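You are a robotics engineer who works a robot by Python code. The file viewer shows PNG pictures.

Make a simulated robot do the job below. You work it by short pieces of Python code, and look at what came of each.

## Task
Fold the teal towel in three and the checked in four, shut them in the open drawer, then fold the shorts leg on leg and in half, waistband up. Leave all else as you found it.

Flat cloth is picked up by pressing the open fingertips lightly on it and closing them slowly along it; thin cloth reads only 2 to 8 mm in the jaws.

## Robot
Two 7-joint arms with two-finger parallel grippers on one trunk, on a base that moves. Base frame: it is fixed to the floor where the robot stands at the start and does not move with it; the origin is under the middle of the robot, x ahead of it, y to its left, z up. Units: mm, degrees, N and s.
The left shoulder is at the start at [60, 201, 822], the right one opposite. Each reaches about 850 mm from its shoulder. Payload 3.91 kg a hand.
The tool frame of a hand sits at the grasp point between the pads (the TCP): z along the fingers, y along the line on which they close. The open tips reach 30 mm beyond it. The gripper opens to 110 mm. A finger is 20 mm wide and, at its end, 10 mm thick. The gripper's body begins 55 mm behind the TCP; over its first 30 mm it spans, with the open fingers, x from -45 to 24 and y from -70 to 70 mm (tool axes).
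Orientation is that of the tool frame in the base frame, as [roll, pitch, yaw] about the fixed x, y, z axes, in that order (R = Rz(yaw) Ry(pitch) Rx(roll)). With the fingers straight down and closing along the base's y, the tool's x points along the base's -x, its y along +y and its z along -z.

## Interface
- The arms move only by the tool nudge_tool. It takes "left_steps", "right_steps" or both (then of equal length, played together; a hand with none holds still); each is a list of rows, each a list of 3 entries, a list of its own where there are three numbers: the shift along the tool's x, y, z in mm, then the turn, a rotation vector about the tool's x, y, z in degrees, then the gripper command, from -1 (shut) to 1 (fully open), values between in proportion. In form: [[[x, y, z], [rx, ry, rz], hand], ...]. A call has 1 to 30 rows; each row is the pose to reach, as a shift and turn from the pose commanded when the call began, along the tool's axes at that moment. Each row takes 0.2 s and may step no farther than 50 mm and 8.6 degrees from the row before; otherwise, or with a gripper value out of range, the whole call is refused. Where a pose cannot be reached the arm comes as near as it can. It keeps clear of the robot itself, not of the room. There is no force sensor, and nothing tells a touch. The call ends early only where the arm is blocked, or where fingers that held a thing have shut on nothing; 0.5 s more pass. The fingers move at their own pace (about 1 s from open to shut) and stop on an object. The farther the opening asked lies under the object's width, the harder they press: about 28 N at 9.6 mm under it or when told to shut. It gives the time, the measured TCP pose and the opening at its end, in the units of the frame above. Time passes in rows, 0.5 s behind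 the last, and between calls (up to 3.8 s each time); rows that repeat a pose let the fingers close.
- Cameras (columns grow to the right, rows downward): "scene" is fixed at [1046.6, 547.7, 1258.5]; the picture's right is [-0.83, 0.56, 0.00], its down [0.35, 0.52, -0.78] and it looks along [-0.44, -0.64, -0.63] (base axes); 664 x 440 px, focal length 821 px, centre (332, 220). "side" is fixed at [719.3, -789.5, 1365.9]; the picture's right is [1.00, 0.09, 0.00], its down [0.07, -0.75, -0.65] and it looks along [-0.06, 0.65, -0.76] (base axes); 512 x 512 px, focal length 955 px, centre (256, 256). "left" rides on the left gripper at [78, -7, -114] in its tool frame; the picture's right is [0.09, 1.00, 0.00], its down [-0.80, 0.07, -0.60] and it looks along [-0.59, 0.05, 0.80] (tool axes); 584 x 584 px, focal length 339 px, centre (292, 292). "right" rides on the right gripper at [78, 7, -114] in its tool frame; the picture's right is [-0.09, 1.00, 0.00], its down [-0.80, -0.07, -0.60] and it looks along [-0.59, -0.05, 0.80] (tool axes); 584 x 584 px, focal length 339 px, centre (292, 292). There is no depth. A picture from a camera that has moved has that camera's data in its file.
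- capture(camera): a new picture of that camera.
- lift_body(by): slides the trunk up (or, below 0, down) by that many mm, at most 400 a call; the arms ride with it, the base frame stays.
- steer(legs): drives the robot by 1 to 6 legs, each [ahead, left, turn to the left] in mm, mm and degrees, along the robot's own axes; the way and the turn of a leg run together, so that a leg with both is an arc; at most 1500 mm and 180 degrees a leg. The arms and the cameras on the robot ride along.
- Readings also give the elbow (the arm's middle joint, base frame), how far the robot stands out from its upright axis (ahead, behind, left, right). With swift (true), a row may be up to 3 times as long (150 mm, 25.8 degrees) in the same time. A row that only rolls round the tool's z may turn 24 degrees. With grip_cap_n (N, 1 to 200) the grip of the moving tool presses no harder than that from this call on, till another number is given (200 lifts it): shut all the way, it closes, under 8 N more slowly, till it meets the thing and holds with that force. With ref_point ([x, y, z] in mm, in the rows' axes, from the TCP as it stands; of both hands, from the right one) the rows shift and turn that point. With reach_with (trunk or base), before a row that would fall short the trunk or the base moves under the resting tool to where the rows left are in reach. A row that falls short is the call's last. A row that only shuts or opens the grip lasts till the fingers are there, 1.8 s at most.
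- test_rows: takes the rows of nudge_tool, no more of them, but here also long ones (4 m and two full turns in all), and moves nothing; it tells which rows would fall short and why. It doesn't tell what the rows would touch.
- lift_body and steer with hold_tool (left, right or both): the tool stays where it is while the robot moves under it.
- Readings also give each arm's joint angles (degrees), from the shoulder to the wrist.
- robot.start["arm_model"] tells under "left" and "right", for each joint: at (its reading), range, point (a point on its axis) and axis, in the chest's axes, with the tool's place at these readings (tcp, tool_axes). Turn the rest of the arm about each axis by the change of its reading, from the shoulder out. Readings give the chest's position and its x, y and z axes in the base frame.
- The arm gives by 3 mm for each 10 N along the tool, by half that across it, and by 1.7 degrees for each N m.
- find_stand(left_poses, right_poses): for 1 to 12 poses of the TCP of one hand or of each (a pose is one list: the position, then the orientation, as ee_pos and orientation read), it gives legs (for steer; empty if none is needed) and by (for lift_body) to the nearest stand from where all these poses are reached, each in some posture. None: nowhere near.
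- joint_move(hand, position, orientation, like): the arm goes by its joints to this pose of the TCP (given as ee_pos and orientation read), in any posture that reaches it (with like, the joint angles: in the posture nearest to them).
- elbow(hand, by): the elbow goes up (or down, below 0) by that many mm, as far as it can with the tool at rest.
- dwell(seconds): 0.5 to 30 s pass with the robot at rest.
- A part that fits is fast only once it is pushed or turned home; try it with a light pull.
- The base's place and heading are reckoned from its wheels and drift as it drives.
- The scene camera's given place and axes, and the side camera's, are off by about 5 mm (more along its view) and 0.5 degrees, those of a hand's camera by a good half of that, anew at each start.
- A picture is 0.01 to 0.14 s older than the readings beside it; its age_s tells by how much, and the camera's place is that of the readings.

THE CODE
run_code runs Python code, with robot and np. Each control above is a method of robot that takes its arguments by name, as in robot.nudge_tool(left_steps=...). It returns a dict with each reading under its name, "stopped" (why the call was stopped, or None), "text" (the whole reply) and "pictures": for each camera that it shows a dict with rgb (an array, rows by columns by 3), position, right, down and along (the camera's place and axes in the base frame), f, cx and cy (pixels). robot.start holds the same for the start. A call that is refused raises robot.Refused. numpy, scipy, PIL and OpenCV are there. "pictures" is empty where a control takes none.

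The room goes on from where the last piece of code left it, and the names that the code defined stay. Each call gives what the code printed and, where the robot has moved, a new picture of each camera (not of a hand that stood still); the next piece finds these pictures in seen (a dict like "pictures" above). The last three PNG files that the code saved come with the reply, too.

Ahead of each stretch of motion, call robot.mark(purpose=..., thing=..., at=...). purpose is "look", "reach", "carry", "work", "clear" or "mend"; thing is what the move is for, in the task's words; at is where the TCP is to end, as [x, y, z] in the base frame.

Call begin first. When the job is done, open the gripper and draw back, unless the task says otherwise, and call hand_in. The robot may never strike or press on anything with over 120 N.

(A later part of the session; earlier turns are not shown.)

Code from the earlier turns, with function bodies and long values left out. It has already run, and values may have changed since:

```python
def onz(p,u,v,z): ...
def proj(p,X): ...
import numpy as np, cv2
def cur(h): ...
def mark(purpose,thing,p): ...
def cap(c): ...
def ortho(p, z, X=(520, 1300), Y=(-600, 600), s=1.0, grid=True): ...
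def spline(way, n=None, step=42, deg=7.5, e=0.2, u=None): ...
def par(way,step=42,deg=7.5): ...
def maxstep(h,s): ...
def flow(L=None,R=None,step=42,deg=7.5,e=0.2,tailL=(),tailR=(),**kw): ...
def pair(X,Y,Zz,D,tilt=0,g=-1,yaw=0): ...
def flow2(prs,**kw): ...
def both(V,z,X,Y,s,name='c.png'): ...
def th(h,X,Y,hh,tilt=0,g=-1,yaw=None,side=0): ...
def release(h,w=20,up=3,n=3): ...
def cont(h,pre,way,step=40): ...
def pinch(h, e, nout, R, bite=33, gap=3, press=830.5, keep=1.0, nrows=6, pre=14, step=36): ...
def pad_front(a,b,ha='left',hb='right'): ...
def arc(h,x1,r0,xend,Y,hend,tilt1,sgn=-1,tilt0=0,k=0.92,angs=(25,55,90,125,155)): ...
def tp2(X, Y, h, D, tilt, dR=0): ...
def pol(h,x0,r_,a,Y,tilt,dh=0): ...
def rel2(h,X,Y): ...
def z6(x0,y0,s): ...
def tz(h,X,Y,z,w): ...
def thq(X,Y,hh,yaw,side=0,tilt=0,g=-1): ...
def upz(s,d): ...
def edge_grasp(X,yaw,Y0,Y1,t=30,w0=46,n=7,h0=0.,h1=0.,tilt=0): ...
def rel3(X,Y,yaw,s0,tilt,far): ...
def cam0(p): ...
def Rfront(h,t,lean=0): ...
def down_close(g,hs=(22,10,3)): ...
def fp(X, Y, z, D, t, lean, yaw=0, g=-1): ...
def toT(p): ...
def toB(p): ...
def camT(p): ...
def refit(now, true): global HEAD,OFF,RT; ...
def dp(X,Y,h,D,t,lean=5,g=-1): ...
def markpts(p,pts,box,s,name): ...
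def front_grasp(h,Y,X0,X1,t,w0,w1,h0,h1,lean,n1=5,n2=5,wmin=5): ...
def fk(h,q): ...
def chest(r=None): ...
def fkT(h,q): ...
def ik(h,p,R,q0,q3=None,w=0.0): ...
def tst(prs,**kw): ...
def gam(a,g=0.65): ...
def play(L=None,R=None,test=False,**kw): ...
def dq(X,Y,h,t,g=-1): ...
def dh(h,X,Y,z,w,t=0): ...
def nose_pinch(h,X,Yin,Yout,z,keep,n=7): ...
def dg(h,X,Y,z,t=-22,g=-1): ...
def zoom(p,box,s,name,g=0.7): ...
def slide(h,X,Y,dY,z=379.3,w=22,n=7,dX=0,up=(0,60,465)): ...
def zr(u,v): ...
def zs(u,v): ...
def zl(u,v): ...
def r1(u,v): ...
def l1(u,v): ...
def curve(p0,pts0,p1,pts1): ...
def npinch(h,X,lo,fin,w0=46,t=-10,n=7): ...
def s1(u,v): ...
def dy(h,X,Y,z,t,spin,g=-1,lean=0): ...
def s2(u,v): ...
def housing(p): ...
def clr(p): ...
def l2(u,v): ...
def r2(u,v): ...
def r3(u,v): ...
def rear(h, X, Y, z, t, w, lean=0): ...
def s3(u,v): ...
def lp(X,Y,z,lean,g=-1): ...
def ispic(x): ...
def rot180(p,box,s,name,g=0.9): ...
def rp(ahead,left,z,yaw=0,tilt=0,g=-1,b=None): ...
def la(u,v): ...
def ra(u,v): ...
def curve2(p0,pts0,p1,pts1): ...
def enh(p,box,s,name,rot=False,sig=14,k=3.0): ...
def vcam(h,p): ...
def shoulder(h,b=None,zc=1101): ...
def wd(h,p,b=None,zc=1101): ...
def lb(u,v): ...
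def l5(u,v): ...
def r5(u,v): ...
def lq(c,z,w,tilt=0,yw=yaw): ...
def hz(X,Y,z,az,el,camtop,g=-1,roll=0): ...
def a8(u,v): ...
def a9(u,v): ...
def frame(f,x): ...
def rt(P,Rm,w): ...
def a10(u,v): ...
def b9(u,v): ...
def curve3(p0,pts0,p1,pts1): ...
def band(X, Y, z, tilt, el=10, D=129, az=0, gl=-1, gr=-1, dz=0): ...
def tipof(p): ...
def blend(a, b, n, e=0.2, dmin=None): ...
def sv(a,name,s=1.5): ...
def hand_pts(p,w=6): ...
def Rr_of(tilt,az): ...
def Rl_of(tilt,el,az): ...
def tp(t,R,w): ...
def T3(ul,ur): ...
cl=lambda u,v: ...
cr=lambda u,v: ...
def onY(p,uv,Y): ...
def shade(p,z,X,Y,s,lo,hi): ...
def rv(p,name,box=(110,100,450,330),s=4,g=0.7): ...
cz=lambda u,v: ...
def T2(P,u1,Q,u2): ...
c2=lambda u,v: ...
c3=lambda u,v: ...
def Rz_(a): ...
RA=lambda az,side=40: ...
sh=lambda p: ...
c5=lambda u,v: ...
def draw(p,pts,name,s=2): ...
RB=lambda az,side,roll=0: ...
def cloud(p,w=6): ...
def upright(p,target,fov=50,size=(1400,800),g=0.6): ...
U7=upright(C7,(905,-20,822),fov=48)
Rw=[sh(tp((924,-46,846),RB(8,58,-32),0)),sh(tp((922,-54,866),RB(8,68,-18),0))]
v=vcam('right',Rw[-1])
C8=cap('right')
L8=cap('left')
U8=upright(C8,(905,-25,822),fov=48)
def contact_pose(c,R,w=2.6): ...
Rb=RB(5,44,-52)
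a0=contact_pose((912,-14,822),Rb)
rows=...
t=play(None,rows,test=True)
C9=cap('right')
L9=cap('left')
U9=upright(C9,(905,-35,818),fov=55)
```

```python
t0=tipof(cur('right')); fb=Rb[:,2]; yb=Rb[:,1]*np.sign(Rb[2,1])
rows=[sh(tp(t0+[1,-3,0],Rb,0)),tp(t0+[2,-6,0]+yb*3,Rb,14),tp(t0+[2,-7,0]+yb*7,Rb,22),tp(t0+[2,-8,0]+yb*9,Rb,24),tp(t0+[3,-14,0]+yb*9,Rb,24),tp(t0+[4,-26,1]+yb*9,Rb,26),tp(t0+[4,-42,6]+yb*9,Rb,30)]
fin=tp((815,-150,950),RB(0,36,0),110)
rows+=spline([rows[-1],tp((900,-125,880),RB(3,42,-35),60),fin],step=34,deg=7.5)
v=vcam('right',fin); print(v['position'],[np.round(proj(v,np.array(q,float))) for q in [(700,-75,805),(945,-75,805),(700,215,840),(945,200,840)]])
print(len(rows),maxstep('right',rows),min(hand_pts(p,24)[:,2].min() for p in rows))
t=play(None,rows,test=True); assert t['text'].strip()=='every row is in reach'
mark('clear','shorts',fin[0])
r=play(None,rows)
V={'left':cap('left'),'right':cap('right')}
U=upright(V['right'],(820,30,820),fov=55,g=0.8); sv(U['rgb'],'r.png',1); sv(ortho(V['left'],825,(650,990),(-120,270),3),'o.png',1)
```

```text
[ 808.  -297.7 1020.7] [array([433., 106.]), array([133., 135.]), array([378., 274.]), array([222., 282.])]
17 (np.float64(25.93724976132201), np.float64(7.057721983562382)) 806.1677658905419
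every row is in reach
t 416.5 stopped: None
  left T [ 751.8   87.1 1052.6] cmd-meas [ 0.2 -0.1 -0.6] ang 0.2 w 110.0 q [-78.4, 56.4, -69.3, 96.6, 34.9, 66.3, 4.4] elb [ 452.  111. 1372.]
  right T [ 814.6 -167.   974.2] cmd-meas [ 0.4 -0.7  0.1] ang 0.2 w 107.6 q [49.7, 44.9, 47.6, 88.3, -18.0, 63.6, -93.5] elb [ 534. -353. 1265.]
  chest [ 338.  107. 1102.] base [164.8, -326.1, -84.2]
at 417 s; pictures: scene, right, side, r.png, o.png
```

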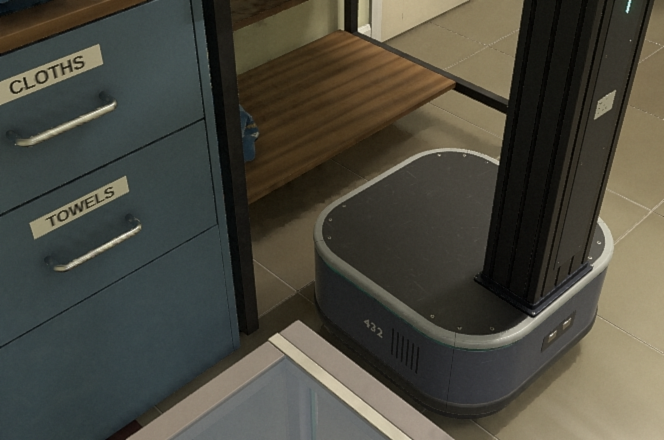

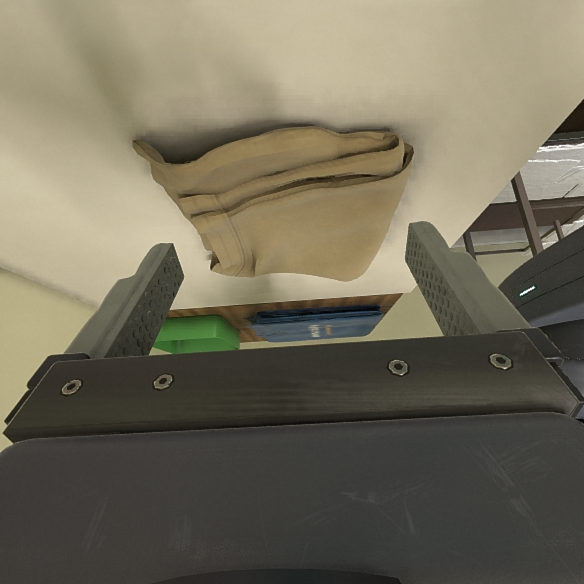

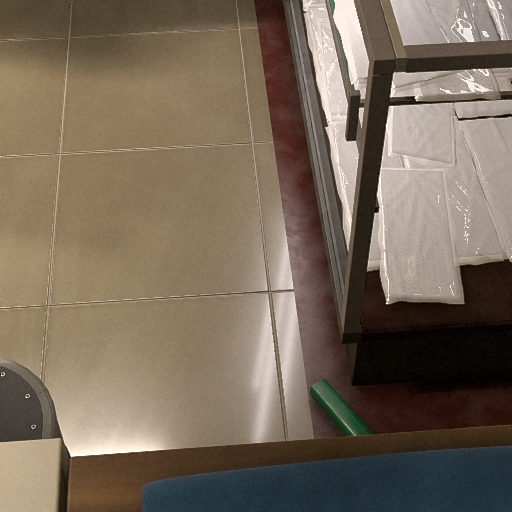

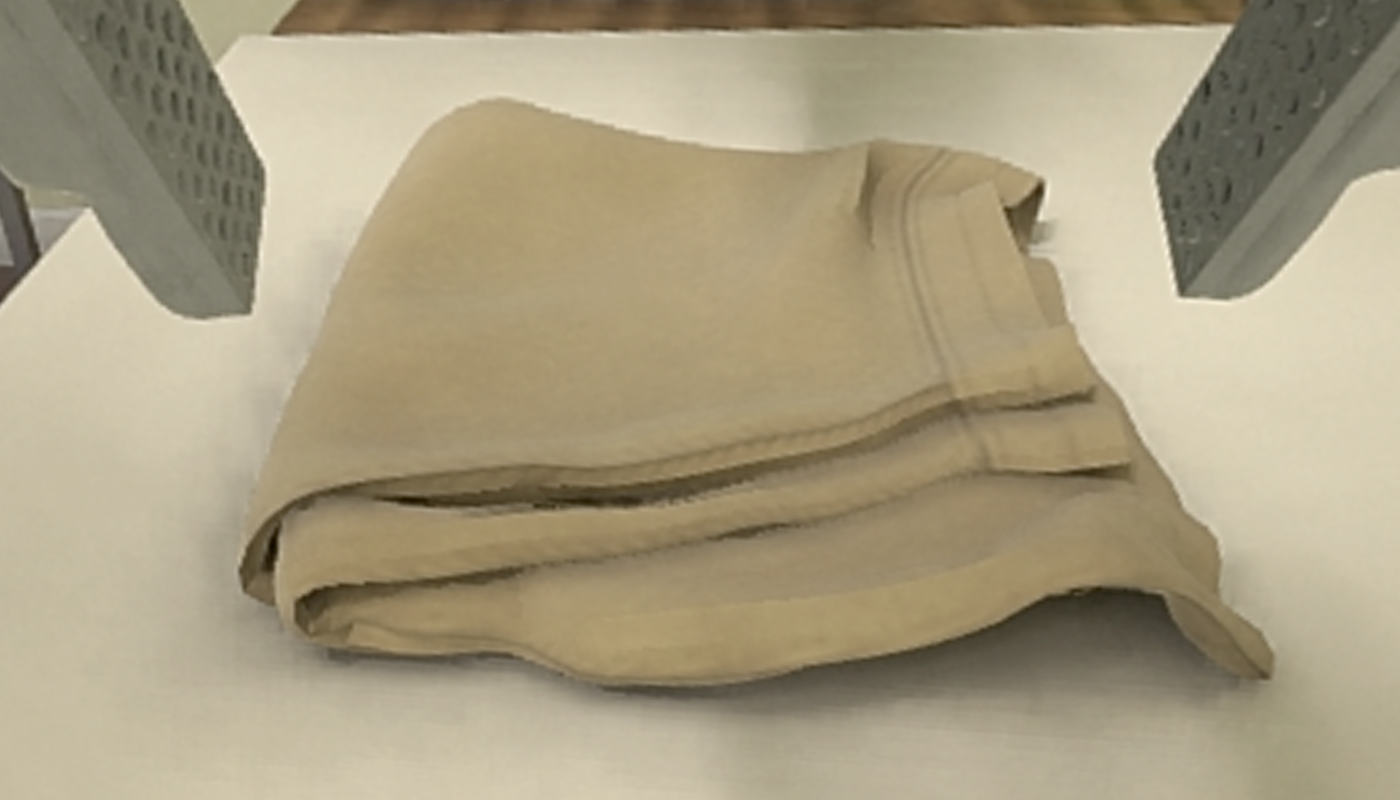

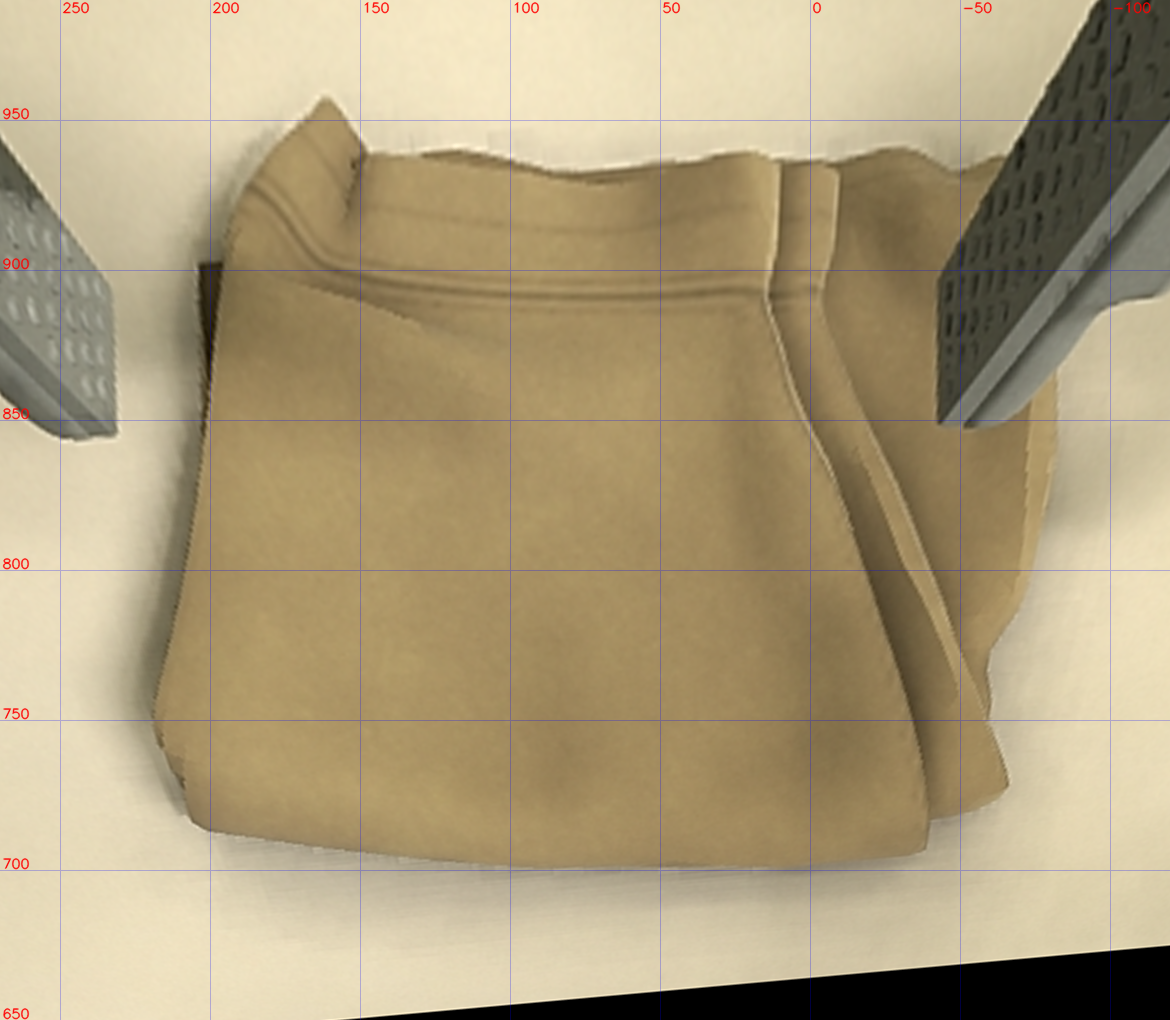

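```python
A=V['left']
print('upper outer corner',[tuple(onz(U,1268,675,z)[:2].round()) for z in (803,808)])
def lpix(X,Y,z=825): return tuple(proj(A,np.array([X,Y,z],float)))
for n,a,b in [('band far end',lpix(933,-9),(1128,463)),('band near end',lpix(935,10),(1095,392)),('band centre',lpix(957,161),(1044,182)),('fold outer',lpix(729,-66),(300,600))]:
    print(n,T2(A,a,U,b))
print('fold inner top',[onY(U,(500,98),Y) for Y in (190,205)])
ps=cap('scene'); sv(ps['rgb'][:, :400],'s.png',2)
print(robot.start.keys() if hasattr(robot.start,'keys') else '')
```

```text
upper outer corner [(np.float64(948.0), np.float64(-70.0)), (np.float64(945.0), np.float64(-75.0))]
band far end (array([932.,  -9., 823.]), 3.4)
band near end (array([928.,  12., 832.]), 2.5)
band centre (array([951., 159., 831.]), 0.3)
fold outer (array([728., -65., 829.]), 0.2)
fold inner top [array([752., 190., 855.]), array([750., 205., 850.])]
dict_keys(['stopped', 'text', 'time', 'left_ee_pos', 'left_orientation', 'left_width', 'left_joint angles', 'left_elbow', 'right_ee_pos', 'right_orientation', 'right_width', 'right_joint angles', 'right_elbow', 'trunk travel left (down, up)', 'robot x, y, heading', 'stands out', 'chest position', 'chest axes', 'pictures', 'arm_model'])
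at 417 s; pictures: s.png
```

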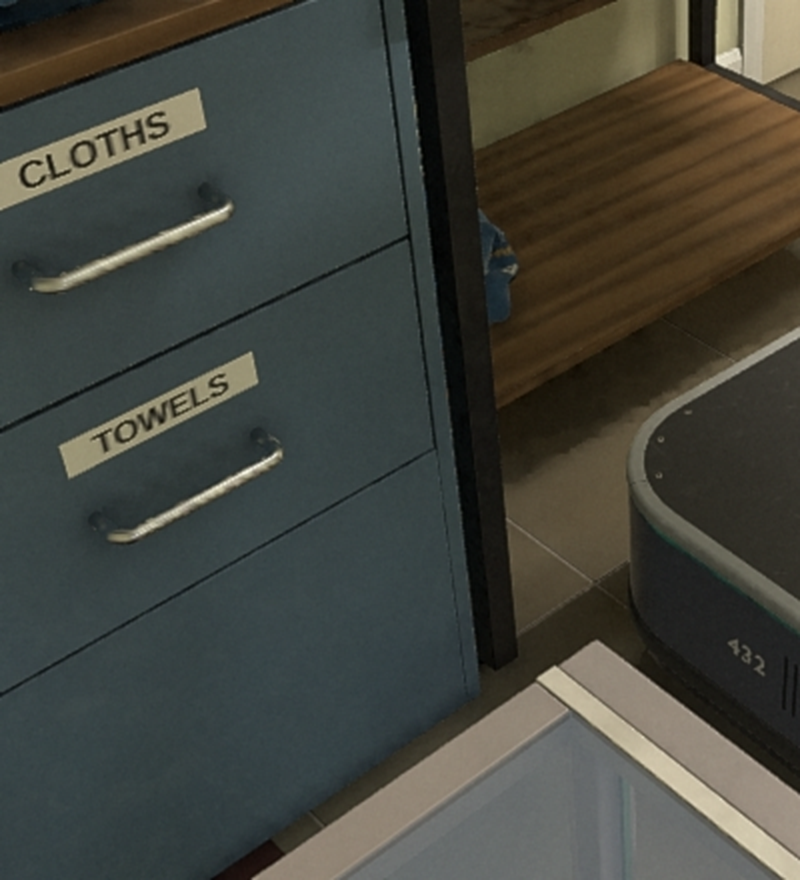

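```python
S=robot.start['pictures']
sv(np.concatenate([S['scene']['rgb'],ps['rgb']],1),'s.png',1.2)
pd=cap('side'); sv(np.concatenate([S['side']['rgb'],pd['rgb']],1),'d.png',1.2)
```

```text
at 417 s; pictures: s.png, d.png
```

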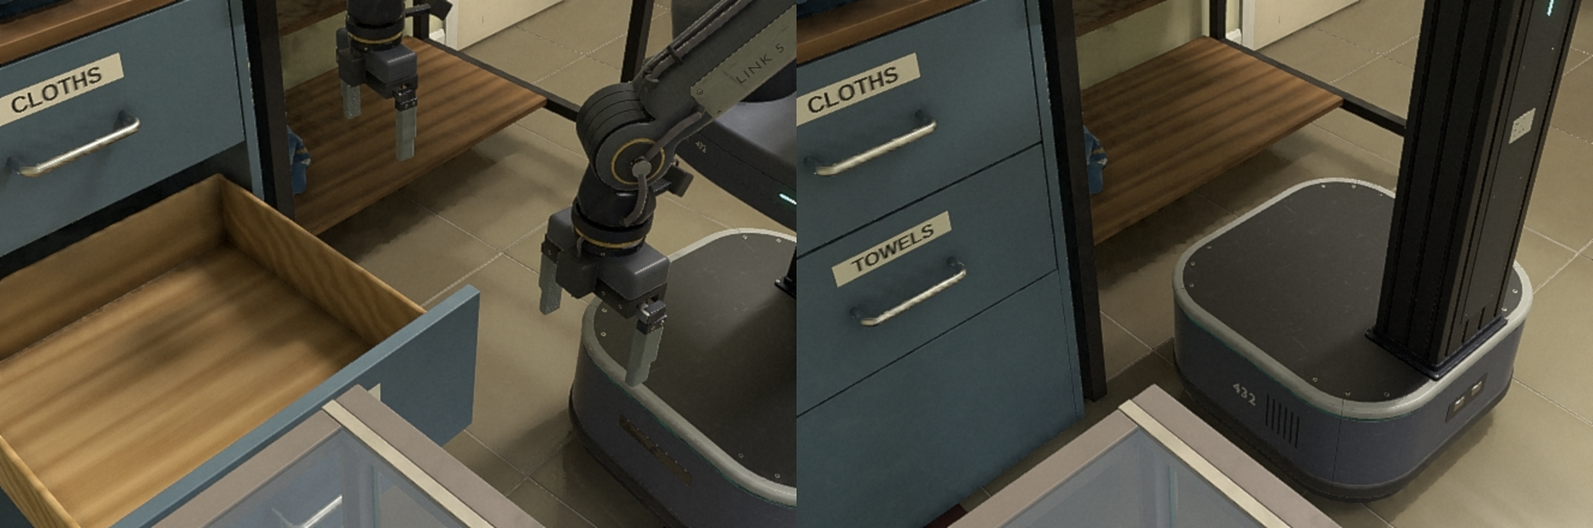

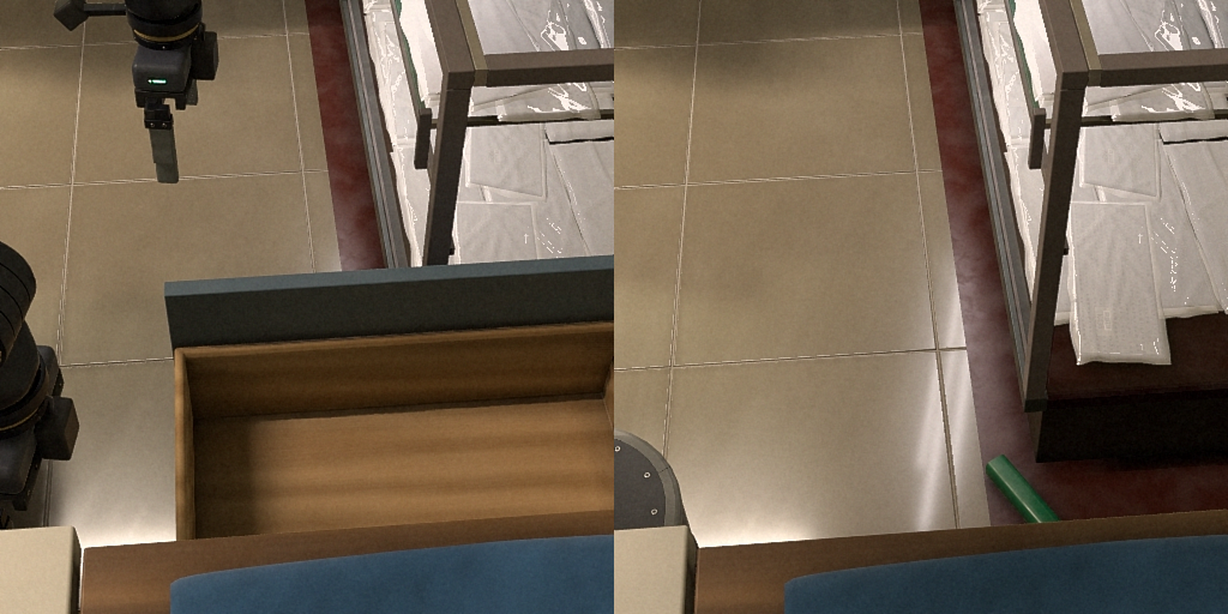

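Request:
hand_in()

```text
Handed in.
```

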